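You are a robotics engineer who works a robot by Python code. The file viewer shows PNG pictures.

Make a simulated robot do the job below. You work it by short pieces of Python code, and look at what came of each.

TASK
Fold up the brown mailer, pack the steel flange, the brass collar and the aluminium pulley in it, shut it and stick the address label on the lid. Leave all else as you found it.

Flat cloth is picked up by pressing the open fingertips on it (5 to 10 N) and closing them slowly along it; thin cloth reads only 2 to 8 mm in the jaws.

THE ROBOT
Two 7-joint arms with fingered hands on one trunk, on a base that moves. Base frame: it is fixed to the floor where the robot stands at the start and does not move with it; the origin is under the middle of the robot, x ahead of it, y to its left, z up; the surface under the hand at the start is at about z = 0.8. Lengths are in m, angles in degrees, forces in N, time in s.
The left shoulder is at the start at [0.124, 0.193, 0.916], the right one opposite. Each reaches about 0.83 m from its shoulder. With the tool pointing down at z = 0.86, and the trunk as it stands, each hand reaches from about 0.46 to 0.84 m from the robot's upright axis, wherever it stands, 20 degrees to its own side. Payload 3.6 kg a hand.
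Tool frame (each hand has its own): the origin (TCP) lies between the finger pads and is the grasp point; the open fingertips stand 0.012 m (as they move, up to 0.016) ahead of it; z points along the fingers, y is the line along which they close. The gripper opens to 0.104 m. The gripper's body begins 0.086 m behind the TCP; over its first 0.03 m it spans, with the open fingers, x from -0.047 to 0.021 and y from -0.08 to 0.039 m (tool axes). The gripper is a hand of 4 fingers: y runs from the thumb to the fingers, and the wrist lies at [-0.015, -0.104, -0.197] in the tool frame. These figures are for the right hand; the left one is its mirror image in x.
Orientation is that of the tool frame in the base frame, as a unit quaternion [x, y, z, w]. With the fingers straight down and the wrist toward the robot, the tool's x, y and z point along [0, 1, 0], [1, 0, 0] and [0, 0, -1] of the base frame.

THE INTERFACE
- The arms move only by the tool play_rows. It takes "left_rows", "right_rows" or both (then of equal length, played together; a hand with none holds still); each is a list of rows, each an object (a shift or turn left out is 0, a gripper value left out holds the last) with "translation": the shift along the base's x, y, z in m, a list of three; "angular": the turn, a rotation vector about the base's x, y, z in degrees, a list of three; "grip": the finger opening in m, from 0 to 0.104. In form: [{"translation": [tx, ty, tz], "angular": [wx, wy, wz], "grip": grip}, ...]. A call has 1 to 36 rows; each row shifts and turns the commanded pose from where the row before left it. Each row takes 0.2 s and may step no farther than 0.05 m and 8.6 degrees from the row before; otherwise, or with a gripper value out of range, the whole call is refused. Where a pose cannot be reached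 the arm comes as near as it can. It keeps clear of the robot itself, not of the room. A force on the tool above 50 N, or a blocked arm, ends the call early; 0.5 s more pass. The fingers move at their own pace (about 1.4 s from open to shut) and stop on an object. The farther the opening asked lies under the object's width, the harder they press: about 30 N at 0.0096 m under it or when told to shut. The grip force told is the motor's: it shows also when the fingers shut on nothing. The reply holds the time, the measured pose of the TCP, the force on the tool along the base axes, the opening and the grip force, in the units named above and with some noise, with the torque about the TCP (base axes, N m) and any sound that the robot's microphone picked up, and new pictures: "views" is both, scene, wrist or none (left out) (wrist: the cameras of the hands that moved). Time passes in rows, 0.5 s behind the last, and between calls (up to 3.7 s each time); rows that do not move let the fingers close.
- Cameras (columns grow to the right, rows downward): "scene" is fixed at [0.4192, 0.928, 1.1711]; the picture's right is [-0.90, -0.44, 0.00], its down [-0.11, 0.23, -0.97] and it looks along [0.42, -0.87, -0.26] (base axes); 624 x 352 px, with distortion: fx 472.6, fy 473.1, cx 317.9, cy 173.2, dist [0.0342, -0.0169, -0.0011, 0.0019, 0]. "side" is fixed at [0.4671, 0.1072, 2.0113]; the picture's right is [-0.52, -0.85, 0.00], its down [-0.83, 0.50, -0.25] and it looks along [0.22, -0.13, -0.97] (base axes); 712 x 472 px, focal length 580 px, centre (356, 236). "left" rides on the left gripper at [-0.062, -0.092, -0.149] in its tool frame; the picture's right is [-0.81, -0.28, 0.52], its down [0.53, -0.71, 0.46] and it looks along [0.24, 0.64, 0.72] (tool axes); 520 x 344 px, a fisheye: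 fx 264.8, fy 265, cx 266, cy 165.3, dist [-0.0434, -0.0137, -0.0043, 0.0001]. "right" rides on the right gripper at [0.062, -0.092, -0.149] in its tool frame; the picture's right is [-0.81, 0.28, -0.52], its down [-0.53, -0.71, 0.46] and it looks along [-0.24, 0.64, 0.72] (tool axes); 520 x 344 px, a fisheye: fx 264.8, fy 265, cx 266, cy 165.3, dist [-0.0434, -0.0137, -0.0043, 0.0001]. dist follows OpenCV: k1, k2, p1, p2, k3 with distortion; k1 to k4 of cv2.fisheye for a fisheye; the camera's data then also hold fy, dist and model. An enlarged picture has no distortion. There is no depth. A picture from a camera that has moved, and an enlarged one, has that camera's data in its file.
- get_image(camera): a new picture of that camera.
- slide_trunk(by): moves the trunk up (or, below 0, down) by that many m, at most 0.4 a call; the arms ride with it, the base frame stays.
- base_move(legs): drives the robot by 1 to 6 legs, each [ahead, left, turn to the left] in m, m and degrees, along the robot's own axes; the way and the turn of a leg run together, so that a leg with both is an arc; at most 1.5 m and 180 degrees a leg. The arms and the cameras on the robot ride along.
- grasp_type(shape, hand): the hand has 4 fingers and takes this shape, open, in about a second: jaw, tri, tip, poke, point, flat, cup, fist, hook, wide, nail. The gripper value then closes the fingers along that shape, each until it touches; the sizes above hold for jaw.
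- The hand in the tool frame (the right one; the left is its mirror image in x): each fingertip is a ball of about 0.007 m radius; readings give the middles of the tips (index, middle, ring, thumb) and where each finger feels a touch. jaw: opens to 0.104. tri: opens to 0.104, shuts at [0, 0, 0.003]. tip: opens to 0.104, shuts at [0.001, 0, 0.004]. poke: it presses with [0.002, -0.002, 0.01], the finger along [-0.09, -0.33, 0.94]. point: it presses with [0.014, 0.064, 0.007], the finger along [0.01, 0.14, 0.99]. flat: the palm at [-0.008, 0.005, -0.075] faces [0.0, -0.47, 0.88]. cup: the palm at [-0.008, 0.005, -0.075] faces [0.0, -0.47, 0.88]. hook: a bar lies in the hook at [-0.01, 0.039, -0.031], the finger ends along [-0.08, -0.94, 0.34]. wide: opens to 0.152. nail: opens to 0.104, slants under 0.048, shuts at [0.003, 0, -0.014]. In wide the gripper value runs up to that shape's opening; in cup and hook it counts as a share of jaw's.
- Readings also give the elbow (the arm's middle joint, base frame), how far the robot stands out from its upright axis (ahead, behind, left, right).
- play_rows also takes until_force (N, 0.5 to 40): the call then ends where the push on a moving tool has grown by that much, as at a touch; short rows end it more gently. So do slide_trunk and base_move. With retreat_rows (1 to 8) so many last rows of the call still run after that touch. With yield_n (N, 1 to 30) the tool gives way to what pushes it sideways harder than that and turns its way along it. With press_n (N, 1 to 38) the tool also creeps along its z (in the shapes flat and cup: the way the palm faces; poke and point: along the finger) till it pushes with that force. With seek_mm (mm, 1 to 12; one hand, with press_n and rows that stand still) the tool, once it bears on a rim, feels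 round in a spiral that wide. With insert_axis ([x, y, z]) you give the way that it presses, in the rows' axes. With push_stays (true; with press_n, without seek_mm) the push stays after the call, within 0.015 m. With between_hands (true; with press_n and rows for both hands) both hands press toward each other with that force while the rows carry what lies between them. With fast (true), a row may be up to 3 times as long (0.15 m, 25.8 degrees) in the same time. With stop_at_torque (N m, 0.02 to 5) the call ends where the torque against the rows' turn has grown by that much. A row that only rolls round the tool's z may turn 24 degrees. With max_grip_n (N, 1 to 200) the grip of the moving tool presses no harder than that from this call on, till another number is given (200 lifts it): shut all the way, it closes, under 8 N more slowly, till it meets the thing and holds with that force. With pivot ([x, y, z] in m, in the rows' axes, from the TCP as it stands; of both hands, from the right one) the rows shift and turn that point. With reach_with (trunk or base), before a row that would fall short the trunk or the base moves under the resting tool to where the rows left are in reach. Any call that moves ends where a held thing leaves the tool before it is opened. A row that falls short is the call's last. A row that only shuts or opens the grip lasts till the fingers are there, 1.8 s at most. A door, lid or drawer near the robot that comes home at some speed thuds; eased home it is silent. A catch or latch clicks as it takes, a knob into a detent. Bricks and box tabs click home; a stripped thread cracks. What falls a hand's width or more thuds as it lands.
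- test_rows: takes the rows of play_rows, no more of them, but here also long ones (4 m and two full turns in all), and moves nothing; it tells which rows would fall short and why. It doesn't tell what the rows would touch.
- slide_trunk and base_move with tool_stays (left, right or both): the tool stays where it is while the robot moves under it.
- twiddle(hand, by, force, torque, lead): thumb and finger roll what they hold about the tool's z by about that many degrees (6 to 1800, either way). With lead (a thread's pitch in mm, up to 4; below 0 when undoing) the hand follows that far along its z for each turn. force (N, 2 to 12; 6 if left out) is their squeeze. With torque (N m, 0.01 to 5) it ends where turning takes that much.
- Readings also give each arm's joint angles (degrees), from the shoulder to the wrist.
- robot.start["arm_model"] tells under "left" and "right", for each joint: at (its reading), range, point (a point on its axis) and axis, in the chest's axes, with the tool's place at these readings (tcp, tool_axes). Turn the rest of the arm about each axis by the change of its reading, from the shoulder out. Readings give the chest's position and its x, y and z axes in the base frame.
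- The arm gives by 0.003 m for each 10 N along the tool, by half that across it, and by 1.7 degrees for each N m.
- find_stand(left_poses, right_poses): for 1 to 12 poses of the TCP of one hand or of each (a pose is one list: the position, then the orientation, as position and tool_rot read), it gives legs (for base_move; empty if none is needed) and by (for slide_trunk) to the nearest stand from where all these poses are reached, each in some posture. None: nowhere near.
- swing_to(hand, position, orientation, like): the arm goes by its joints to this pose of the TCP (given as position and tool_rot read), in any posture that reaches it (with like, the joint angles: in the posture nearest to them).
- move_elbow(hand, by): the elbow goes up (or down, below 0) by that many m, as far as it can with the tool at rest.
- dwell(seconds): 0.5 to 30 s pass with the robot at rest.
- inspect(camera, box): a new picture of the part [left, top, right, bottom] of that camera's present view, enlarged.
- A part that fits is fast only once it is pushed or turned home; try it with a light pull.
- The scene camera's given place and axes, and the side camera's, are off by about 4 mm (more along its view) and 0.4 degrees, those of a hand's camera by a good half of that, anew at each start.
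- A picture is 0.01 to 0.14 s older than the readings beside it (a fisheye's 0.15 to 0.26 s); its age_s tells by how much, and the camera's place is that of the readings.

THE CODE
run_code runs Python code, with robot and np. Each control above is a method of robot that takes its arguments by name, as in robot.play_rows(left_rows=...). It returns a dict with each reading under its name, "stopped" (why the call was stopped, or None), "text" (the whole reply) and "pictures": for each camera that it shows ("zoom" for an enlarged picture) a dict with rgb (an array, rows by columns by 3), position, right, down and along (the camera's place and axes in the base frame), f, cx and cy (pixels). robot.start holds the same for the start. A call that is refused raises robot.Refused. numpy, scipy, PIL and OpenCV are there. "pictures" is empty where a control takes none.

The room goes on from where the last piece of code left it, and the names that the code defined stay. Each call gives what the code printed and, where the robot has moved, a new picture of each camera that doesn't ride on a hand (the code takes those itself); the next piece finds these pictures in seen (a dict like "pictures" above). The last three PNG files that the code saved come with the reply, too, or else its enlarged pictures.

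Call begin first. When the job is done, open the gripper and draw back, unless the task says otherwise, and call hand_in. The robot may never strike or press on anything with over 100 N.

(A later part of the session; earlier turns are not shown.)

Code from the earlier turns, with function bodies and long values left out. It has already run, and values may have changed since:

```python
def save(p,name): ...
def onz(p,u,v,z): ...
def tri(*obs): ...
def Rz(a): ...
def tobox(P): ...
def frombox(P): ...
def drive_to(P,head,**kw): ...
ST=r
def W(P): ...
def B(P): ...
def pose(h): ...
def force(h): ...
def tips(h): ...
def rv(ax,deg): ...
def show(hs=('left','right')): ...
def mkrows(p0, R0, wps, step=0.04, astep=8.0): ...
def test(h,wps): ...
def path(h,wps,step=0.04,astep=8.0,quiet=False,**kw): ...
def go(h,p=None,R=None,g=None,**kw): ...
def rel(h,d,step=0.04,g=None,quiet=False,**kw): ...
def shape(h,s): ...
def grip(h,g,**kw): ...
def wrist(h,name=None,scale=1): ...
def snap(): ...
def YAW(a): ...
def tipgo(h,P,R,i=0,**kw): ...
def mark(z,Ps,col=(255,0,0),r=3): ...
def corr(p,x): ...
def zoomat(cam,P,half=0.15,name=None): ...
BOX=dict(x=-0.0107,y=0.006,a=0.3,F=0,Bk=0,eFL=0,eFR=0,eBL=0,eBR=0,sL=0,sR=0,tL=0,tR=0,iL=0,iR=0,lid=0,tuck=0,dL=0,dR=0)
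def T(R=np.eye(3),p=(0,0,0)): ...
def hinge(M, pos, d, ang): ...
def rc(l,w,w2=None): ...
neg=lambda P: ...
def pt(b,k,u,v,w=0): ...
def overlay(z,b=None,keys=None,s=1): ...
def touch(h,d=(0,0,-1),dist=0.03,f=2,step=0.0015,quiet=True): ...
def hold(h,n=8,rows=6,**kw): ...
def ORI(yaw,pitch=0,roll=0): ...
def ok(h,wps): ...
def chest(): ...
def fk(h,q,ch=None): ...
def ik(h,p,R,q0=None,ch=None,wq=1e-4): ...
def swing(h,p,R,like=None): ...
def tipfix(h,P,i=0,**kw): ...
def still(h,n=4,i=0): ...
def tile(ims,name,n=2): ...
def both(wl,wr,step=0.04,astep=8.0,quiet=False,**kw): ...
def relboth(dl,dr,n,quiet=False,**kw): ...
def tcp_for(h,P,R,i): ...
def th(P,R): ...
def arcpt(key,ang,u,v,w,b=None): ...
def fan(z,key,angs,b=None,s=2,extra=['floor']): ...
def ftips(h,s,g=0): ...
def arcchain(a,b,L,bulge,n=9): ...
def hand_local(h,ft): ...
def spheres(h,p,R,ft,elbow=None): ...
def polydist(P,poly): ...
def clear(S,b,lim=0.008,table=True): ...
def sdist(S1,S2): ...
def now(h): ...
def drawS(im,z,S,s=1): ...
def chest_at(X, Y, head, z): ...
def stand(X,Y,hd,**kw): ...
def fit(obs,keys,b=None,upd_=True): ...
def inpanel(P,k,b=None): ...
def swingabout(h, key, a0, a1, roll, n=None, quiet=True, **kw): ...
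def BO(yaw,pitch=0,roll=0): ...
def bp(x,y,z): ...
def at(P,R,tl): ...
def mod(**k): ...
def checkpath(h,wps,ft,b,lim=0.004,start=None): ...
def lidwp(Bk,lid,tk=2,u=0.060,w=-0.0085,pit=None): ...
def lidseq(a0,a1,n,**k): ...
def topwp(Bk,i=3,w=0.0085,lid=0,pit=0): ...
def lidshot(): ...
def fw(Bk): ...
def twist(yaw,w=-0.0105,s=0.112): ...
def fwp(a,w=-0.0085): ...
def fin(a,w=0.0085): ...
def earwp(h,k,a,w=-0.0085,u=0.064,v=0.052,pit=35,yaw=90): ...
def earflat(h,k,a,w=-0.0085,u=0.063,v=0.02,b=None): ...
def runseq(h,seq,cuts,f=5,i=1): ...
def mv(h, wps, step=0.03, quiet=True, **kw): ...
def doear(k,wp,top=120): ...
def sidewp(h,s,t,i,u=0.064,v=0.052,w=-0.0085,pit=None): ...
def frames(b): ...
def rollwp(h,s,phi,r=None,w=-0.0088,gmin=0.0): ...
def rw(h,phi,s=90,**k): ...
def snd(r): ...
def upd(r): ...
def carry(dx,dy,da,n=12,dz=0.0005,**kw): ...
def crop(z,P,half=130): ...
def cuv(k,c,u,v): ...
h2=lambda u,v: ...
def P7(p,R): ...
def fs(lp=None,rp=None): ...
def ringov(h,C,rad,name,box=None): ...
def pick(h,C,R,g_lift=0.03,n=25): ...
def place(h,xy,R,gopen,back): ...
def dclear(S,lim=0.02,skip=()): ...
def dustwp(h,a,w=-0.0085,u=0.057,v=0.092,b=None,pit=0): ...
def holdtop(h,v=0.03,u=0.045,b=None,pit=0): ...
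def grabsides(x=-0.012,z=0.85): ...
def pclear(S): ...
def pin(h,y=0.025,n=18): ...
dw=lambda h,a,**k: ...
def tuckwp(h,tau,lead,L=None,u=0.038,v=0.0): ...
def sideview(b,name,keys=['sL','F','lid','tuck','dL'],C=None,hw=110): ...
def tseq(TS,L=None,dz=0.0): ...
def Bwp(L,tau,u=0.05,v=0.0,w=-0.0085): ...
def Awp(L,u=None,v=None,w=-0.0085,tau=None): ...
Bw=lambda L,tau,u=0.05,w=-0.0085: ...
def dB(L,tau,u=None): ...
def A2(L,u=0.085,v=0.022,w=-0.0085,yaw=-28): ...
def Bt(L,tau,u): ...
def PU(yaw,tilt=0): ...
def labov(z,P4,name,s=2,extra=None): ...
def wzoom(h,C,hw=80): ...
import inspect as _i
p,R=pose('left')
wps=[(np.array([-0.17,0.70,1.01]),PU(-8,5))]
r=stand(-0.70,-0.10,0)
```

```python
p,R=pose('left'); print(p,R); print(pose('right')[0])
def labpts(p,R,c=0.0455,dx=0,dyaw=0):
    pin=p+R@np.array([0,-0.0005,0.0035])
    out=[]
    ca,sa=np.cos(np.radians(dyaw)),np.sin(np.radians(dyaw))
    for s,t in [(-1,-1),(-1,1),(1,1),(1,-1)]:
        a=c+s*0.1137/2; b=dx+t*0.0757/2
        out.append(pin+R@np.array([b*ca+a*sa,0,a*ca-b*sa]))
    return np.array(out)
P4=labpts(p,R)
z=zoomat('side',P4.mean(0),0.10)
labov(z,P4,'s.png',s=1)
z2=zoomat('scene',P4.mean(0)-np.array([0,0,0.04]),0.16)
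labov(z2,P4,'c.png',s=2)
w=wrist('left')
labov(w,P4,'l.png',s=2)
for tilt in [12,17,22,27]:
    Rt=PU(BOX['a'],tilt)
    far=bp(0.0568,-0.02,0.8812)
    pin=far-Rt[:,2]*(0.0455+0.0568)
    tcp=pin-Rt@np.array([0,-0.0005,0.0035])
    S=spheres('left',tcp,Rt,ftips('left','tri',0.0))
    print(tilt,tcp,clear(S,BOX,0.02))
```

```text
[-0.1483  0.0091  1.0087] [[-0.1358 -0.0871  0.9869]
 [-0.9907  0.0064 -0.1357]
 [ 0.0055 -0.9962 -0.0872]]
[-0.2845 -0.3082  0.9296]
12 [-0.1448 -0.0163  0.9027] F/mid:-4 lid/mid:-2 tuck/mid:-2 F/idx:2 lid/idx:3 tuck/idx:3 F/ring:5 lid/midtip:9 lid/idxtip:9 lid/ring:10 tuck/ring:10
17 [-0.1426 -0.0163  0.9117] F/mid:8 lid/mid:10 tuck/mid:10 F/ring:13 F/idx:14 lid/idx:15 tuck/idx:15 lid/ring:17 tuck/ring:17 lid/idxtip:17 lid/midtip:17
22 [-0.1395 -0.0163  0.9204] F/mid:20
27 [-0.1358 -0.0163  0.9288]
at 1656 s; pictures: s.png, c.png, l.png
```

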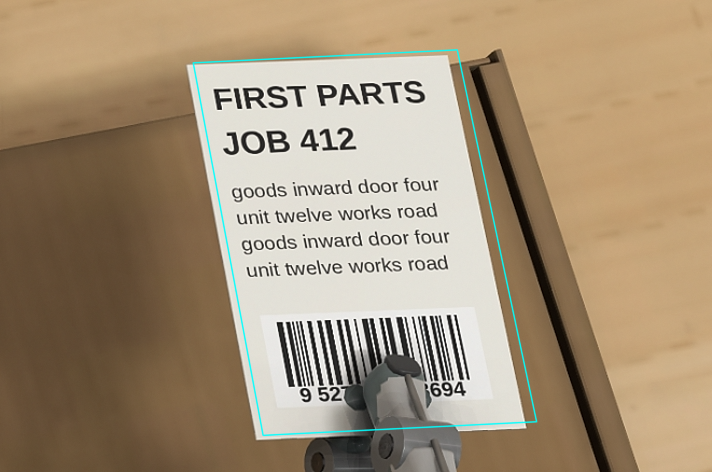

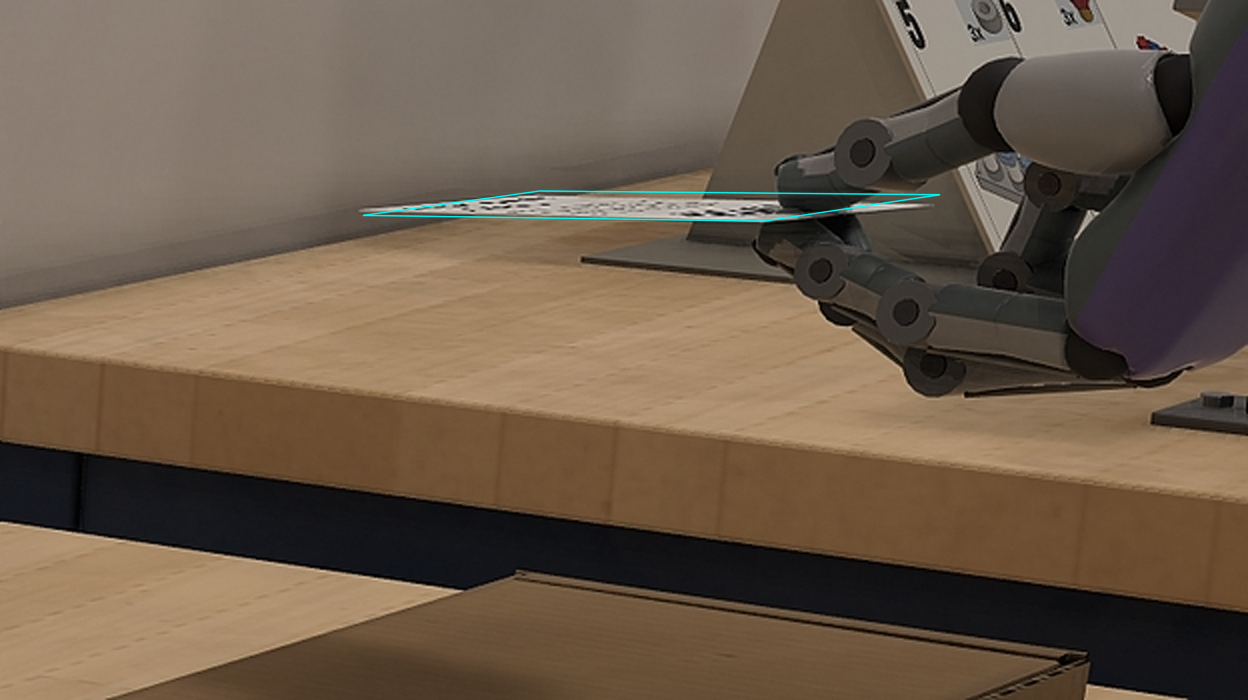

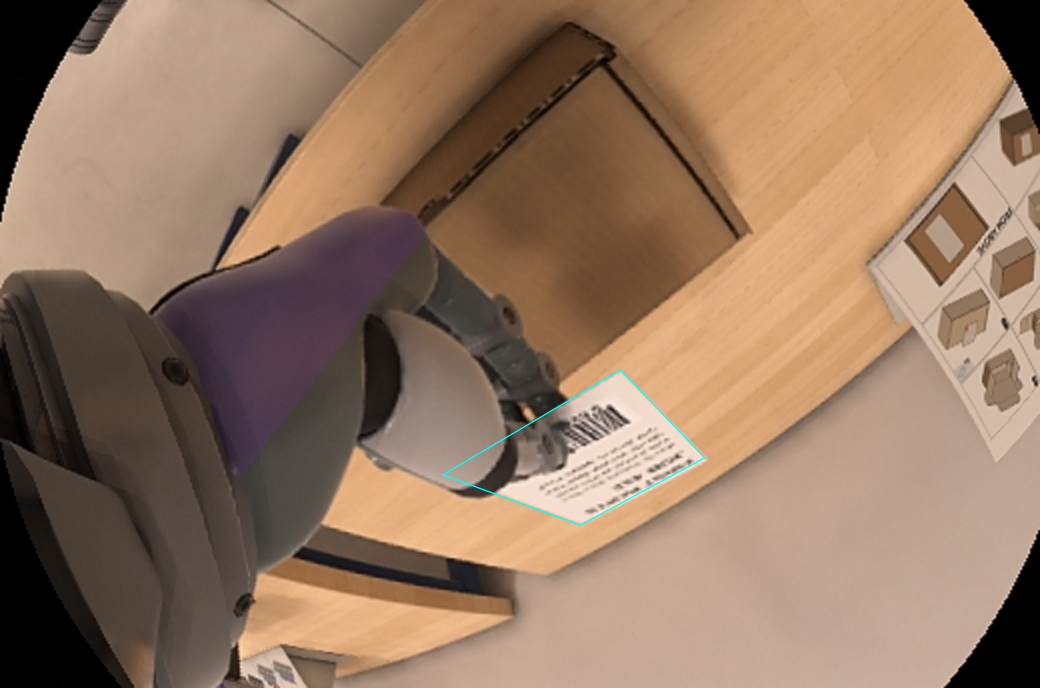

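```python
def leftpose(tilt,dz=0,dx=0,dy=0,roll=0):
    Rt=PU(BOX['a'],tilt)
    if roll: Rt=rv(Rt[:,2]*roll)@Rt
    far=bp(0.0568+dx,-0.02+dy,0.8812+dz)
    pin=far-Rt[:,2]*(0.0455+0.0568)
    return pin-Rt@np.array([0,-0.0005,0.0035]),Rt
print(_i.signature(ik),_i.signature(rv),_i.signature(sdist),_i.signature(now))
pl,Rl=leftpose(17)
print(ok('left',[leftpose(17,0.04),leftpose(17)]))
print(ik('left',pl,Rl,ST['left_joint angles']))
SL=spheres('left',pl,Rl,ftips('left','tri',0.0))
TIP=np.array([0.002,0,0.003])
for yaw in [45,60,75,90]:
  for pit in [35,45,55]:
    Rr=BO(yaw,pit); pr=at(bp(0.048,-0.02,0.8812+0.009),Rr,TIP)
    pr=pr[0] if isinstance(pr,tuple) else pr
    q=ik('right',pr,Rr,ST['right_joint angles'])
    SR=spheres('right',pr,Rr,ftips('right','poke',0.0))
    print(yaw,pit,q,clear(SR,BOX,0.012),sdist(SL,SR))
print(ST['right_joint angles'],ST['right_grip_width'],ST['right_fingertips'])
```

```text
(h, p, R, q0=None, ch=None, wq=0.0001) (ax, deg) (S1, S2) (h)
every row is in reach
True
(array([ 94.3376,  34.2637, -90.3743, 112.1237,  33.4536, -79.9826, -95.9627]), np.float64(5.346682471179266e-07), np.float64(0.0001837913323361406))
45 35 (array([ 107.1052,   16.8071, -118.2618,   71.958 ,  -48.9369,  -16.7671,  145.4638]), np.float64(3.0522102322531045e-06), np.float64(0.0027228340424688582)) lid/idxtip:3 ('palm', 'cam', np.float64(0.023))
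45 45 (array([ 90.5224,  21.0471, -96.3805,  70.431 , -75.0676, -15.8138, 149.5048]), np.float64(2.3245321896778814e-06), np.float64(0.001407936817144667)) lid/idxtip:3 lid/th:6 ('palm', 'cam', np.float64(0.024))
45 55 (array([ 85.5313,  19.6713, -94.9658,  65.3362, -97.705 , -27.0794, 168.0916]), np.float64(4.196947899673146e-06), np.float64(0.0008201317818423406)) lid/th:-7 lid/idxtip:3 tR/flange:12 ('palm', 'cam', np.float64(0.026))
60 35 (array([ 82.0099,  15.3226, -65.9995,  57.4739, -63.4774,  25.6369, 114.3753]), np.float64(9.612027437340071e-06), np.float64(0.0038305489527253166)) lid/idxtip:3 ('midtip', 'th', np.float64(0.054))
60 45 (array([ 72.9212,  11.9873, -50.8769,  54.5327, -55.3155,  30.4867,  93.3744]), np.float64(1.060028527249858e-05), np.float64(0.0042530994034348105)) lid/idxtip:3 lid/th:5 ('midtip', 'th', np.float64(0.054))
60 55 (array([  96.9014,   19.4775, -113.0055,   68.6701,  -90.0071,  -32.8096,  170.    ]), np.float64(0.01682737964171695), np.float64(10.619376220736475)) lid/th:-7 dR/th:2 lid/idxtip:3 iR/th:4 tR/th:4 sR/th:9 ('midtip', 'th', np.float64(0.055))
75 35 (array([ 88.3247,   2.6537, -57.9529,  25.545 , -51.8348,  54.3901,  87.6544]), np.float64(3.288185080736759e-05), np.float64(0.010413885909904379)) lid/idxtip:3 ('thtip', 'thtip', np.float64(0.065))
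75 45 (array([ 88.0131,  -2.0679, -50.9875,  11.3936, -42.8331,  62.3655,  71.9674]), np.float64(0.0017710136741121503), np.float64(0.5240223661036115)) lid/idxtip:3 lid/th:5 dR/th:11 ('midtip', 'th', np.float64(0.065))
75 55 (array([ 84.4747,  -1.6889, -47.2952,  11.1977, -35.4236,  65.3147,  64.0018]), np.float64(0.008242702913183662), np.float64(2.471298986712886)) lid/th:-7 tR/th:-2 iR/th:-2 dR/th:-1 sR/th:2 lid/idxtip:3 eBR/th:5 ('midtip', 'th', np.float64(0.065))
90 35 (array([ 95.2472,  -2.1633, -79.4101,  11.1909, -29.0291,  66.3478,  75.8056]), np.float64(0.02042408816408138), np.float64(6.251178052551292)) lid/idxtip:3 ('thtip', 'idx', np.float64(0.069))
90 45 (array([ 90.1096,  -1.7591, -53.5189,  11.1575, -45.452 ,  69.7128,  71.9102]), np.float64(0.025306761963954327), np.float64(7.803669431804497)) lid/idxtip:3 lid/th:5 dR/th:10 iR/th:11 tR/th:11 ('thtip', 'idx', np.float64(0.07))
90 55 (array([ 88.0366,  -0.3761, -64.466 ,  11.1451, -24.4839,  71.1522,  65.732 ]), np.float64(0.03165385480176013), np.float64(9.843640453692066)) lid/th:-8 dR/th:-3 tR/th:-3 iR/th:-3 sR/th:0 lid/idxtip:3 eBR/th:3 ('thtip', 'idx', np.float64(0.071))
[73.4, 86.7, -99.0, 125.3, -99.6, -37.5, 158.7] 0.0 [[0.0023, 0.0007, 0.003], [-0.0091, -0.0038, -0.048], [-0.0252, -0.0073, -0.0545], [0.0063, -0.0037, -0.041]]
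at 1656 s; pictures: scene, side
```

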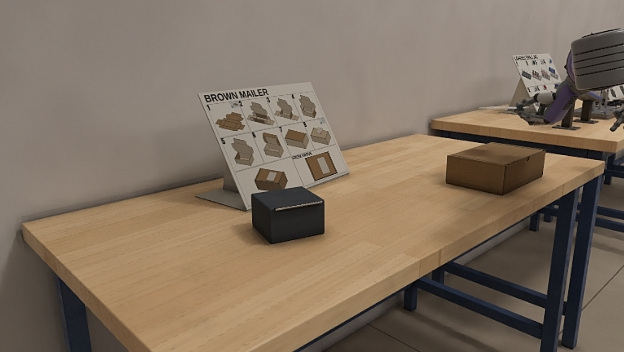

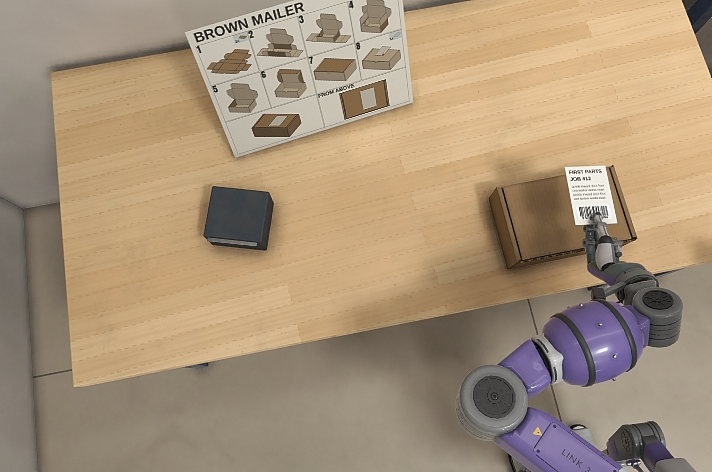

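```python
r=path('left',[leftpose(17,0.05),leftpose(17,0.012)],step=0.012,astep=3)
p,R=pose('left')
P4=labpts(p,R)
TG=np.array([bp(s*0.05685,-0.02+t*0.03785,0.881) for s,t in [(-1,-1),(-1,1),(1,1),(1,-1)]])
z=zoomat('side',bp(0,0,0.88),0.15)
labov(z,P4,'s.png',s=2)
overlay(z,BOX,None,2) if False else None
z2=zoomat('scene',bp(0,0,0.89),0.15)
labov(z2,P4,'c.png',s=2)
w=wrist('left')
labov(w,TG,'l.png',s=2)
print(P4)
```

```text
t 1658.3 stopped None
  left tri p [-0.142  -0.0165  0.9238] y [-0.29 -0.   -0.96] z [ 0.96  0.01 -0.29] F [ 0.3 -0.4  0.2] w 0.0002 gf 6.3 q [95.6, 34.6, -89.9, 113.5, 34.9, -81.3, -96.0]
  >> left_touch: [[-0.0079, -0.0004, 0.0043], [0.0096, -0.0003, 0.0031], -, [0.0005, 0.0001, 0.0025]] | left joints allow a turn about the tool's z of: [110.0, -160.0]
[[-0.1497  0.0213  0.9266]
 [-0.1491 -0.0544  0.9265]
 [-0.0404 -0.0535  0.8931]
 [-0.041   0.0222  0.8932]]
at 1658 s; pictures: scene, side, s.png, c.png, l.png
```

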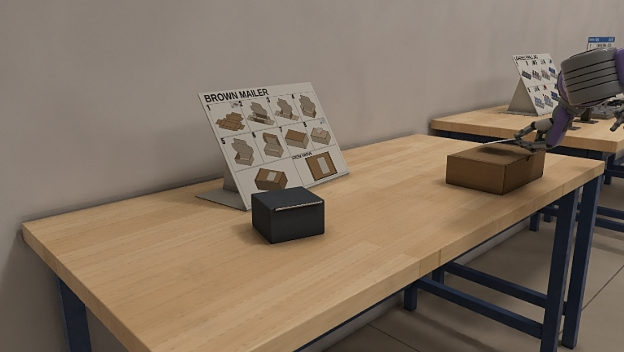

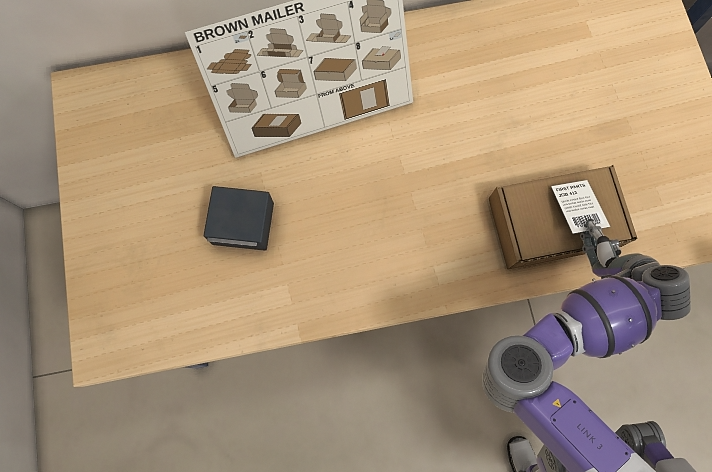

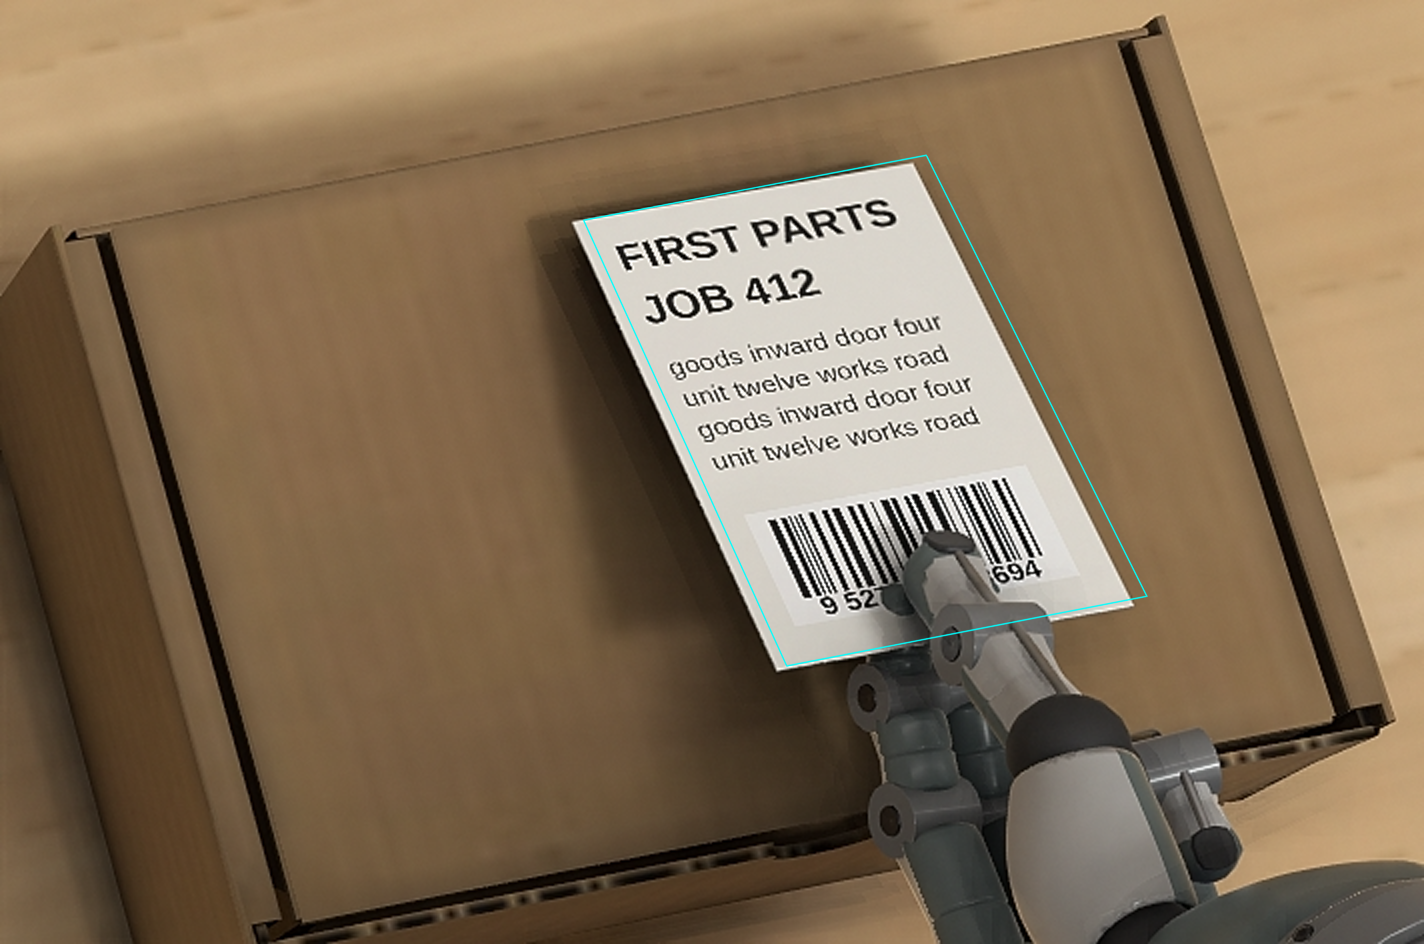

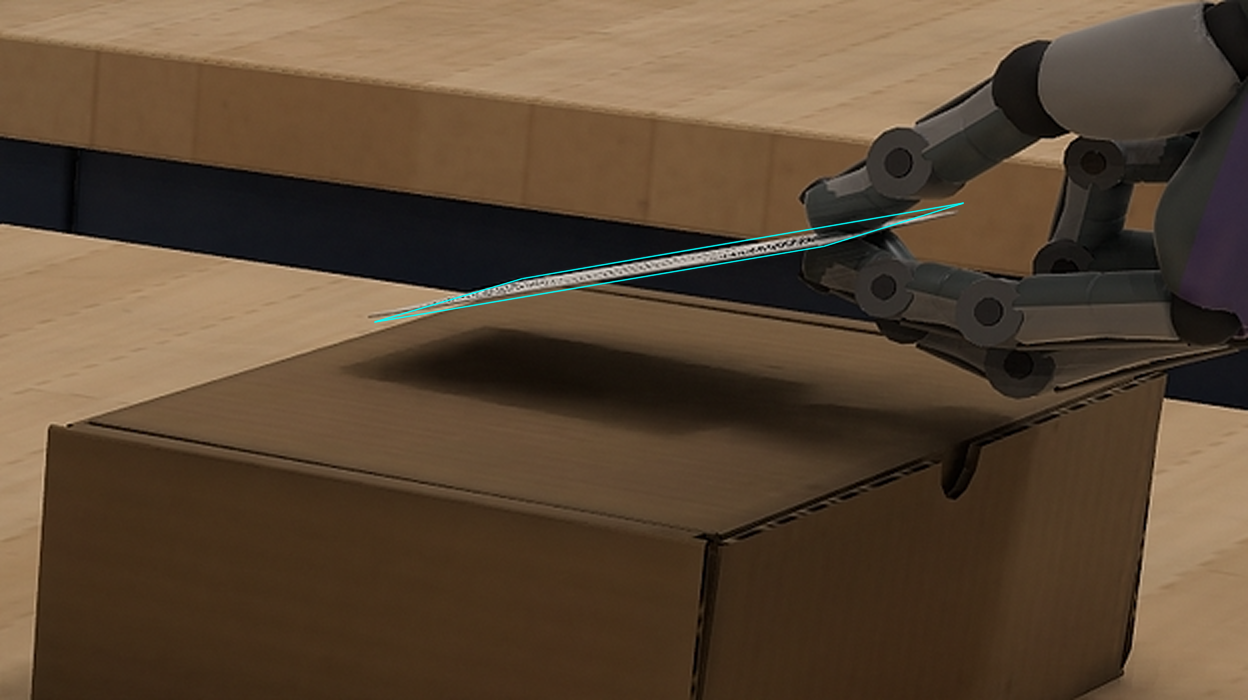

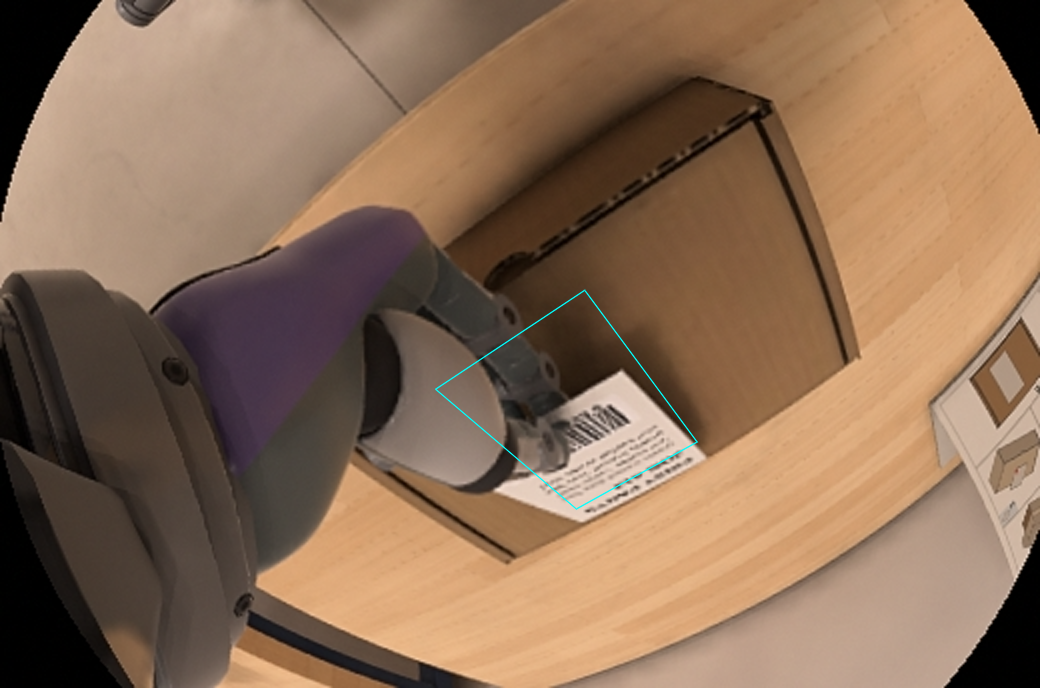

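```python
lidpx=[(303,921),(1333,717),(1119,41),(108,233)]
LD=np.array([onz(z,u/2,v/2,0.880) for u,v in lidpx]); print(LD, LD.mean(0))
OB=np.array([onz(z,u/2,v/2,0.881) for u,v in [(53,226),(1166,16),(1395,719)]]); print(OB,(OB[0]+OB[2])/2)
def ang(a,b): d=b-a; return np.degrees(np.arctan2(d[1],d[0]))
print('lid yaw',ang(LD[0],LD[3]),ang(LD[1],LD[2]),ang(LD[1],LD[0])-90,ang(LD[2],LD[3])-90)
labpx=[(778,670),(1134,605),(913,163),(573,222)]
zz=P4[:,2]+np.array([0.001,-0.003,-0.003,0.001])
LB=np.array([onz(z,u/2,v/2,h_) for (u,v),h_ in zip(labpx,zz)]); print(LB, LB-P4)
print('label yaw',ang(LB[0],LB[3]),ang(LB[1],LB[2]),ang(LB[1],LB[0])-90,ang(LB[2],LB[3])-90)
print(tri((z,573/2,222/2),(z2,368/2,316/2)), tri((z,1134/2,605/2),(z2,957/2,212/2)))
print('lid corners tri',tri((z,108/2,233/2),(z2,88/2,422/2)),tri((z,53/2,226/2),(z2,48/2,427/2)))
```

```text
[[ 0.5003 -0.2998  0.88  ]
 [ 0.4244 -0.5101  0.88  ]
 [ 0.5685 -0.5636  0.88  ]
 [ 0.6456 -0.3512  0.88  ]] [ 0.5347 -0.4312  0.88  ]
[[ 0.6528 -0.3416  0.881 ]
 [ 0.5677 -0.5753  0.881 ]
 [ 0.4174 -0.5204  0.881 ]] [ 0.5351 -0.431   0.881 ]
lid yaw -19.4916209451479 -20.406435052137713 -19.853553674368413 -19.942989633274408
[[ 0.4917 -0.3943  0.9276]
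 [ 0.4655 -0.4661  0.9235]
 [ 0.5681 -0.5031  0.8901]
 [ 0.5943 -0.4312  0.8942]] [[ 0.6414 -0.4156  0.001 ]
 [ 0.6146 -0.4117 -0.003 ]
 [ 0.6085 -0.4497 -0.003 ]
 [ 0.6353 -0.4534  0.001 ]]
label yaw -19.79467429530076 -19.848005320233337 -20.05492566472425 -20.04720748203603
(array([ 0.5946, -0.4308,  0.8948]), [0.00030091769566064285, 0.00030091769566027943]) (array([ 0.4661, -0.4656,  0.9245]), [0.0005700896654640201, 0.0005700896654639918])
lid corners tri (array([ 0.6458, -0.3511,  0.88  ]), [0.0002393576164166898, 0.00023935761641683562]) (array([ 0.6532, -0.3419,  0.8801]), [0.00029057934849828525, 0.000290579348498473])
at 1658 s; pictures: none, as the robot has not moved
```

```python
LDw=np.array([W(x) for x in LD]); LBw=np.array([W(x) for x in LB]); OBw=np.array([W(x) for x in OB])
print(LDw,LDw.mean(0),(OBw[0]+OBw[2])/2)
print(LBw,LBw-P4)
farmid=(LBw[2]+LBw[3])/2
cen=(OBw[0]+OBw[2])/2
a=np.radians(0.5)
d=farmid-cen
print('far edge mid in box coords',d[0]*np.cos(a)+d[1]*np.sin(a),-d[0]*np.sin(a)+d[1]*np.cos(a))
```

```text
[[-0.1755  0.1152  0.88  ]
 [-0.1731 -0.1084  0.88  ]
 [-0.0194 -0.1083  0.88  ]
 [-0.0214  0.1178  0.88  ]] [-0.0974  0.0041  0.88  ] [-0.0971  0.0044  0.881 ]
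[[-0.1505  0.0236  0.9276]
 [-0.15   -0.0528  0.9235]
 [-0.0409 -0.0517  0.8901]
 [-0.0415  0.0249  0.8942]] [[-0.0008  0.0023  0.001 ]
 [-0.0009  0.0015 -0.003 ]
 [-0.0005  0.0018 -0.003 ]
 [-0.0005  0.0026  0.001 ]]
far edge mid in box coords 0.05570824114338874 -0.018289350351948418
at 1658 s; pictures: none, as the robot has not moved
```

```python
def leftpose(tilt,dz=0,dx=0.001,dy=-0.0017,roll=-3):
    Rt=PU(BOX['a'],tilt)
    if roll: Rt=rv(Rt[:,2],roll)@Rt
    far=bp(0.0568+dx,-0.02+dy,0.8812+dz)
    pin=far-Rt[:,2]*(0.0455+0.0568)
    return pin-Rt@np.array([0,-0.0005,0.0035]),Rt
r=path('left',[leftpose(17,0.006)],step=0.003,astep=1.5)
def rp(x,y,zt,yaw=58,pit=30):
    Rr=BO(yaw,pit); o=at(bp(x,y,zt),Rr,TIP)
    return (o[0] if isinstance(o,tuple) else o),Rr
wps=[(np.array([-0.22,-0.28,0.97]),BO(40,42)),rp(0.03,-0.16,0.97,50,33),rp(0.048,-0.06,0.95),rp(0.048,-0.02,0.92)]
print(ok('right',wps))
ftp=ftips('right','poke',0.0)
SL=now('left')
for p_,R_ in wps:
    SR=spheres('right',p_,R_,ftp); print(clear(SR,BOX,0.03),sdist(SL,SR))
```

```text
t 1659.3 stopped None
  left tri p [-0.1418 -0.0169  0.9178] y [-0.29 -0.06 -0.96] z [ 0.96  0.   -0.29] F [-0.4  1.   1.1] w 0.0002 gf 6.4 q [94.2, 35.3, -89.2, 113.3, 34.1, -78.6, -94.5]
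  >> left_touch: [[-0.0087, -0.0006, 0.0035], [0.0088, 0.0007, 0.0029], -, [0.0003, -0.0003, 0.0029]] | left joints allow a turn about the tool's z of: [110.0, -160.0]
every row is in reach
True
 ('flange', 'idx', np.float64(0.211))
 ('midtip', 'idxtip', np.float64(0.146))
 ('thtip', 'idxtip', np.float64(0.086))
 ('thtip', 'th', np.float64(0.056))
at 1659 s; pictures: scene, side
```

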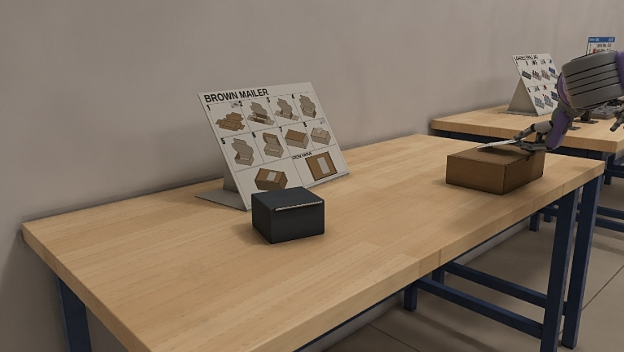

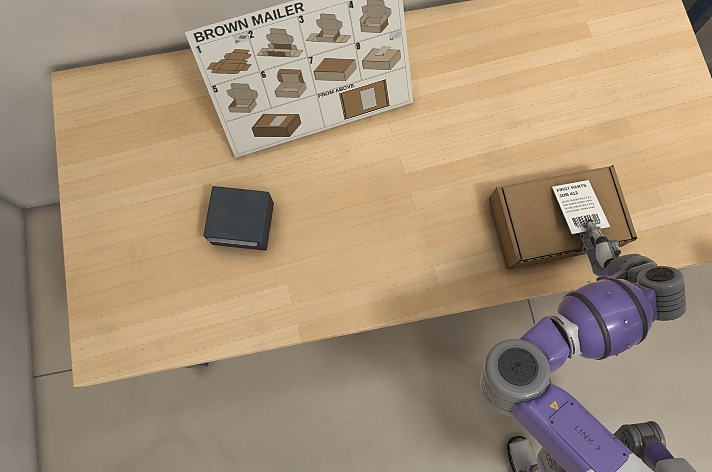

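```python
r=path('right',wps,step=0.03,astep=6)
print(pose('left')[0])
p,R=pose('left')
z=zoomat('side',bp(0,0,0.88),0.15); labov(z,TG,'s.png',s=2)
z2=zoomat('scene',bp(0,-0.02,0.895),0.11); labov(z2,TG,'c.png',s=2)
w=wrist('right'); labov(w,TG,'r.png',s=2)
```

```text
t 1663.0 stopped None
  right poke p [-0.0493 -0.017   0.922 ] y [0.46 0.74 0.5 ] z [ 0.26  0.43 -0.87] F [-0.2 -0.3 -1. ] w 0.0 gf 0.0 q [98.8, 19.3, -92.9, 64.5, -52.2, 14.3, 128.2]
  >> left_touch: [[-0.0092, -0.0004, 0.0042], [0.0096, -0.0001, 0.0013], -, [-0.0007, -0.0006, 0.003]] | right joints allow a turn about the tool's z of: [150.0, -40.0]
[-0.142  -0.0168  0.9173]
at 1663 s; pictures: scene, side, s.png, c.png, r.png
```

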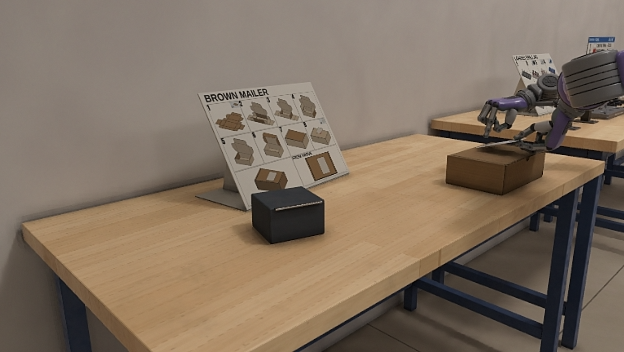

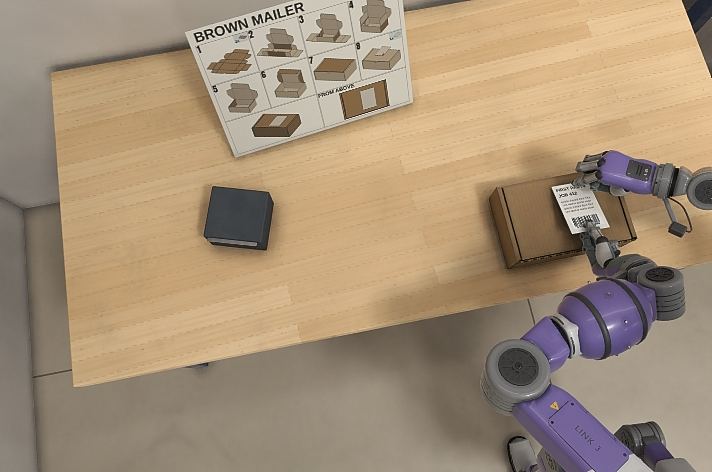

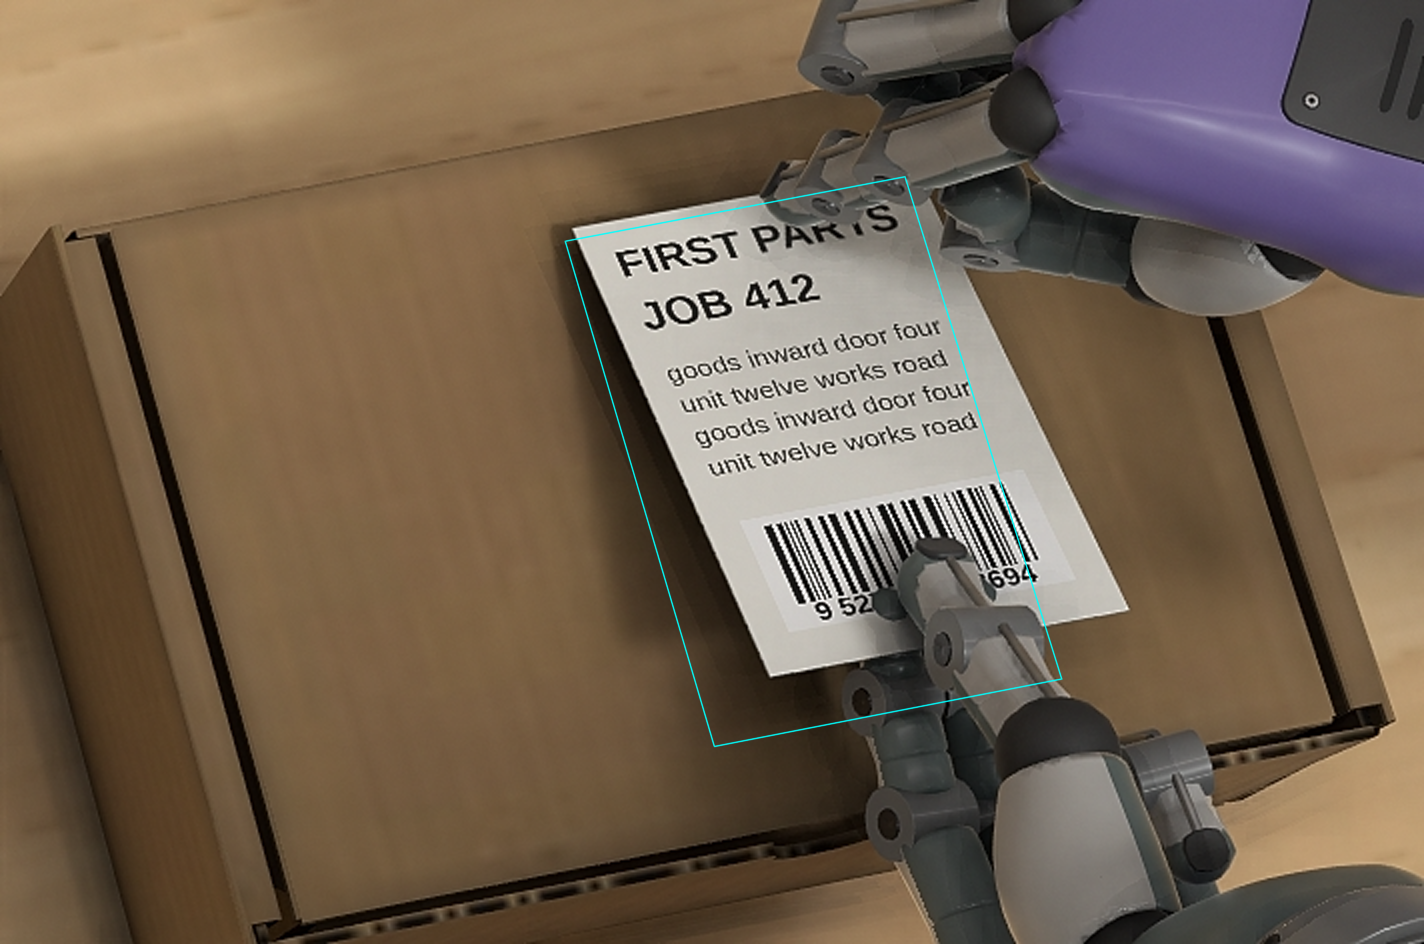

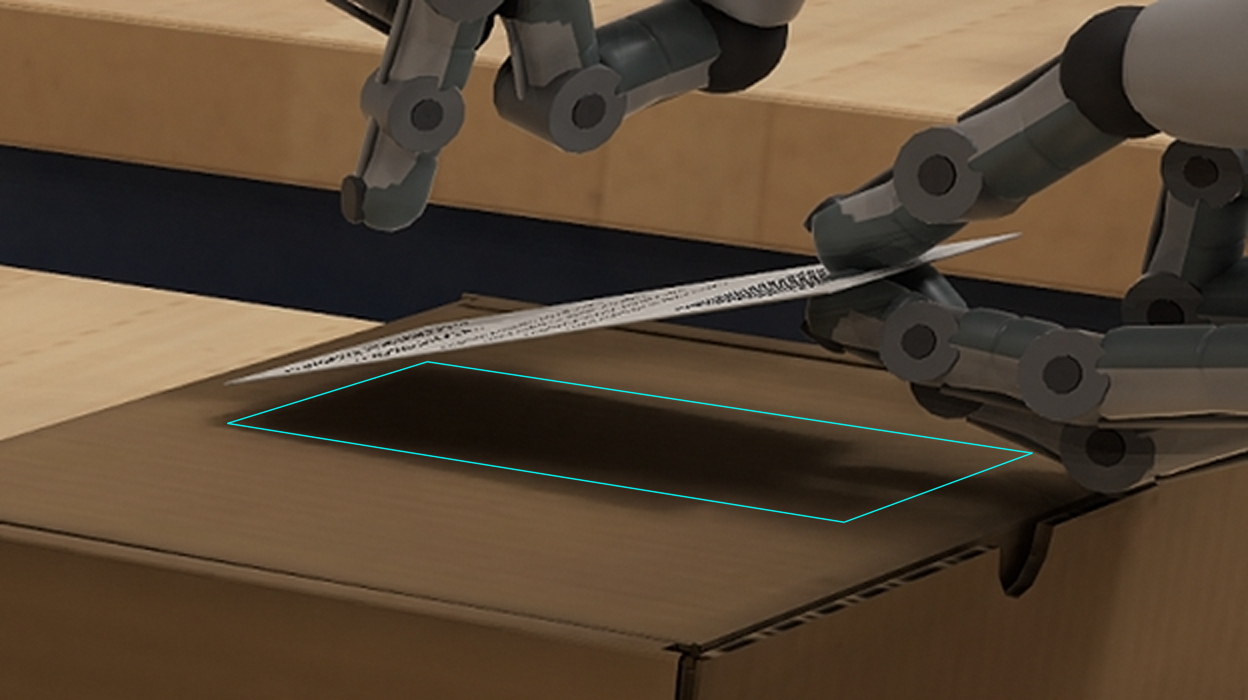

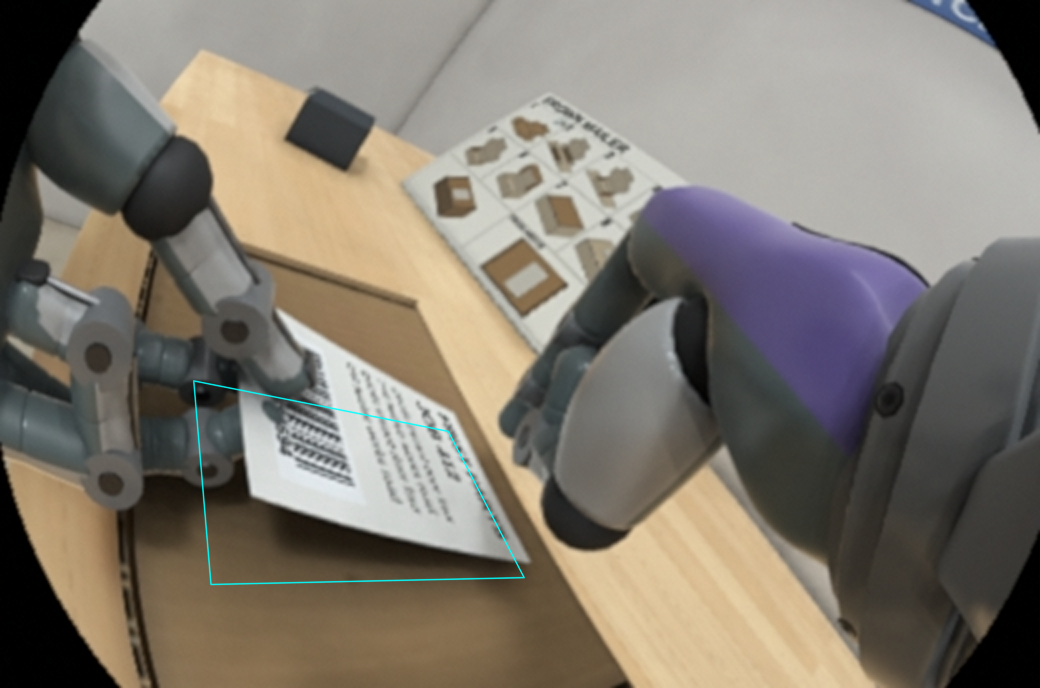

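```python
r=path('left',[leftpose(17,-0.0005,dx=0.0005)],step=0.0015,astep=1.5)
print(hold('left',6))
r=path('right',[rp(0.050,-0.02,0.898)],step=0.006)
z2=zoomat('scene',bp(0,-0.02,0.895),0.11); labov(z2,TG,'c.png',s=2)
w=wrist('right'); labov(w,TG,'r.png',s=2)
z=zoomat('side',bp(0,0,0.88),0.15); labov(z,TG,'s.png',s=1)
```

```text
t 1664.2 stopped None
  left tri p [-0.1435 -0.0176  0.9123] y [-0.29 -0.06 -0.95] z [ 0.96  0.   -0.29] F [-0.9 -0.   1.5] w 0.0002 gf 6.0 q [93.3, 35.1, -89.7, 112.8, 33.2, -78.0, -94.2]
  >> left_touch: [[-0.0088, -0.0013, 0.0035], [0.0087, 0.0, 0.0021], -, [-0.0008, -0.0009, 0.0027]] | left joints allow a turn about the tool's z of: [110.0, -160.0]
t 1665.6 stopped None
  left tri p [-0.1419 -0.0189  0.9123] y [-0.29 -0.05 -0.95] z [ 0.96  0.01 -0.3 ] F [-2.7 -0.   5.7] w 0.0002 gf 6.4 q [93.4, 34.6, -89.6, 112.0, 33.6, -78.1, -94.3]
  >> left_mean force: [-2.05, 1.22, 4.86] | left_still pressing with: 6 | left_touch: [[-0.0083, -0.0018, 0.004], [0.0062, 0.0421, -0.0244], -, [0.0, -0.0007, 0.0043]] | right_mean force: [0.17, 0.0, -0.06] | left joints allow a turn about the tool's z of: [110.0, -160.0]
None
t 1666.8 stopped None
  right poke p [-0.0462 -0.0193  0.9023] y [0.45 0.74 0.5 ] z [ 0.26  0.42 -0.87] F [ 0.9  0.8 -1.3] w 0.0 gf 0.1 q [94.4, 17.5, -88.2, 59.9, -51.6, 17.0, 121.7]
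  >> left_still pressing with: 6 | left_touch: [[-0.008, -0.001, 0.0045], [0.007, 0.0423, -0.0249], -, [-0.0005, -0.0011, 0.0039]] | right joints allow a turn about the tool's z of: [150.0, -30.0]
at 1667 s; pictures: scene, side, c.png, r.png, s.png
```

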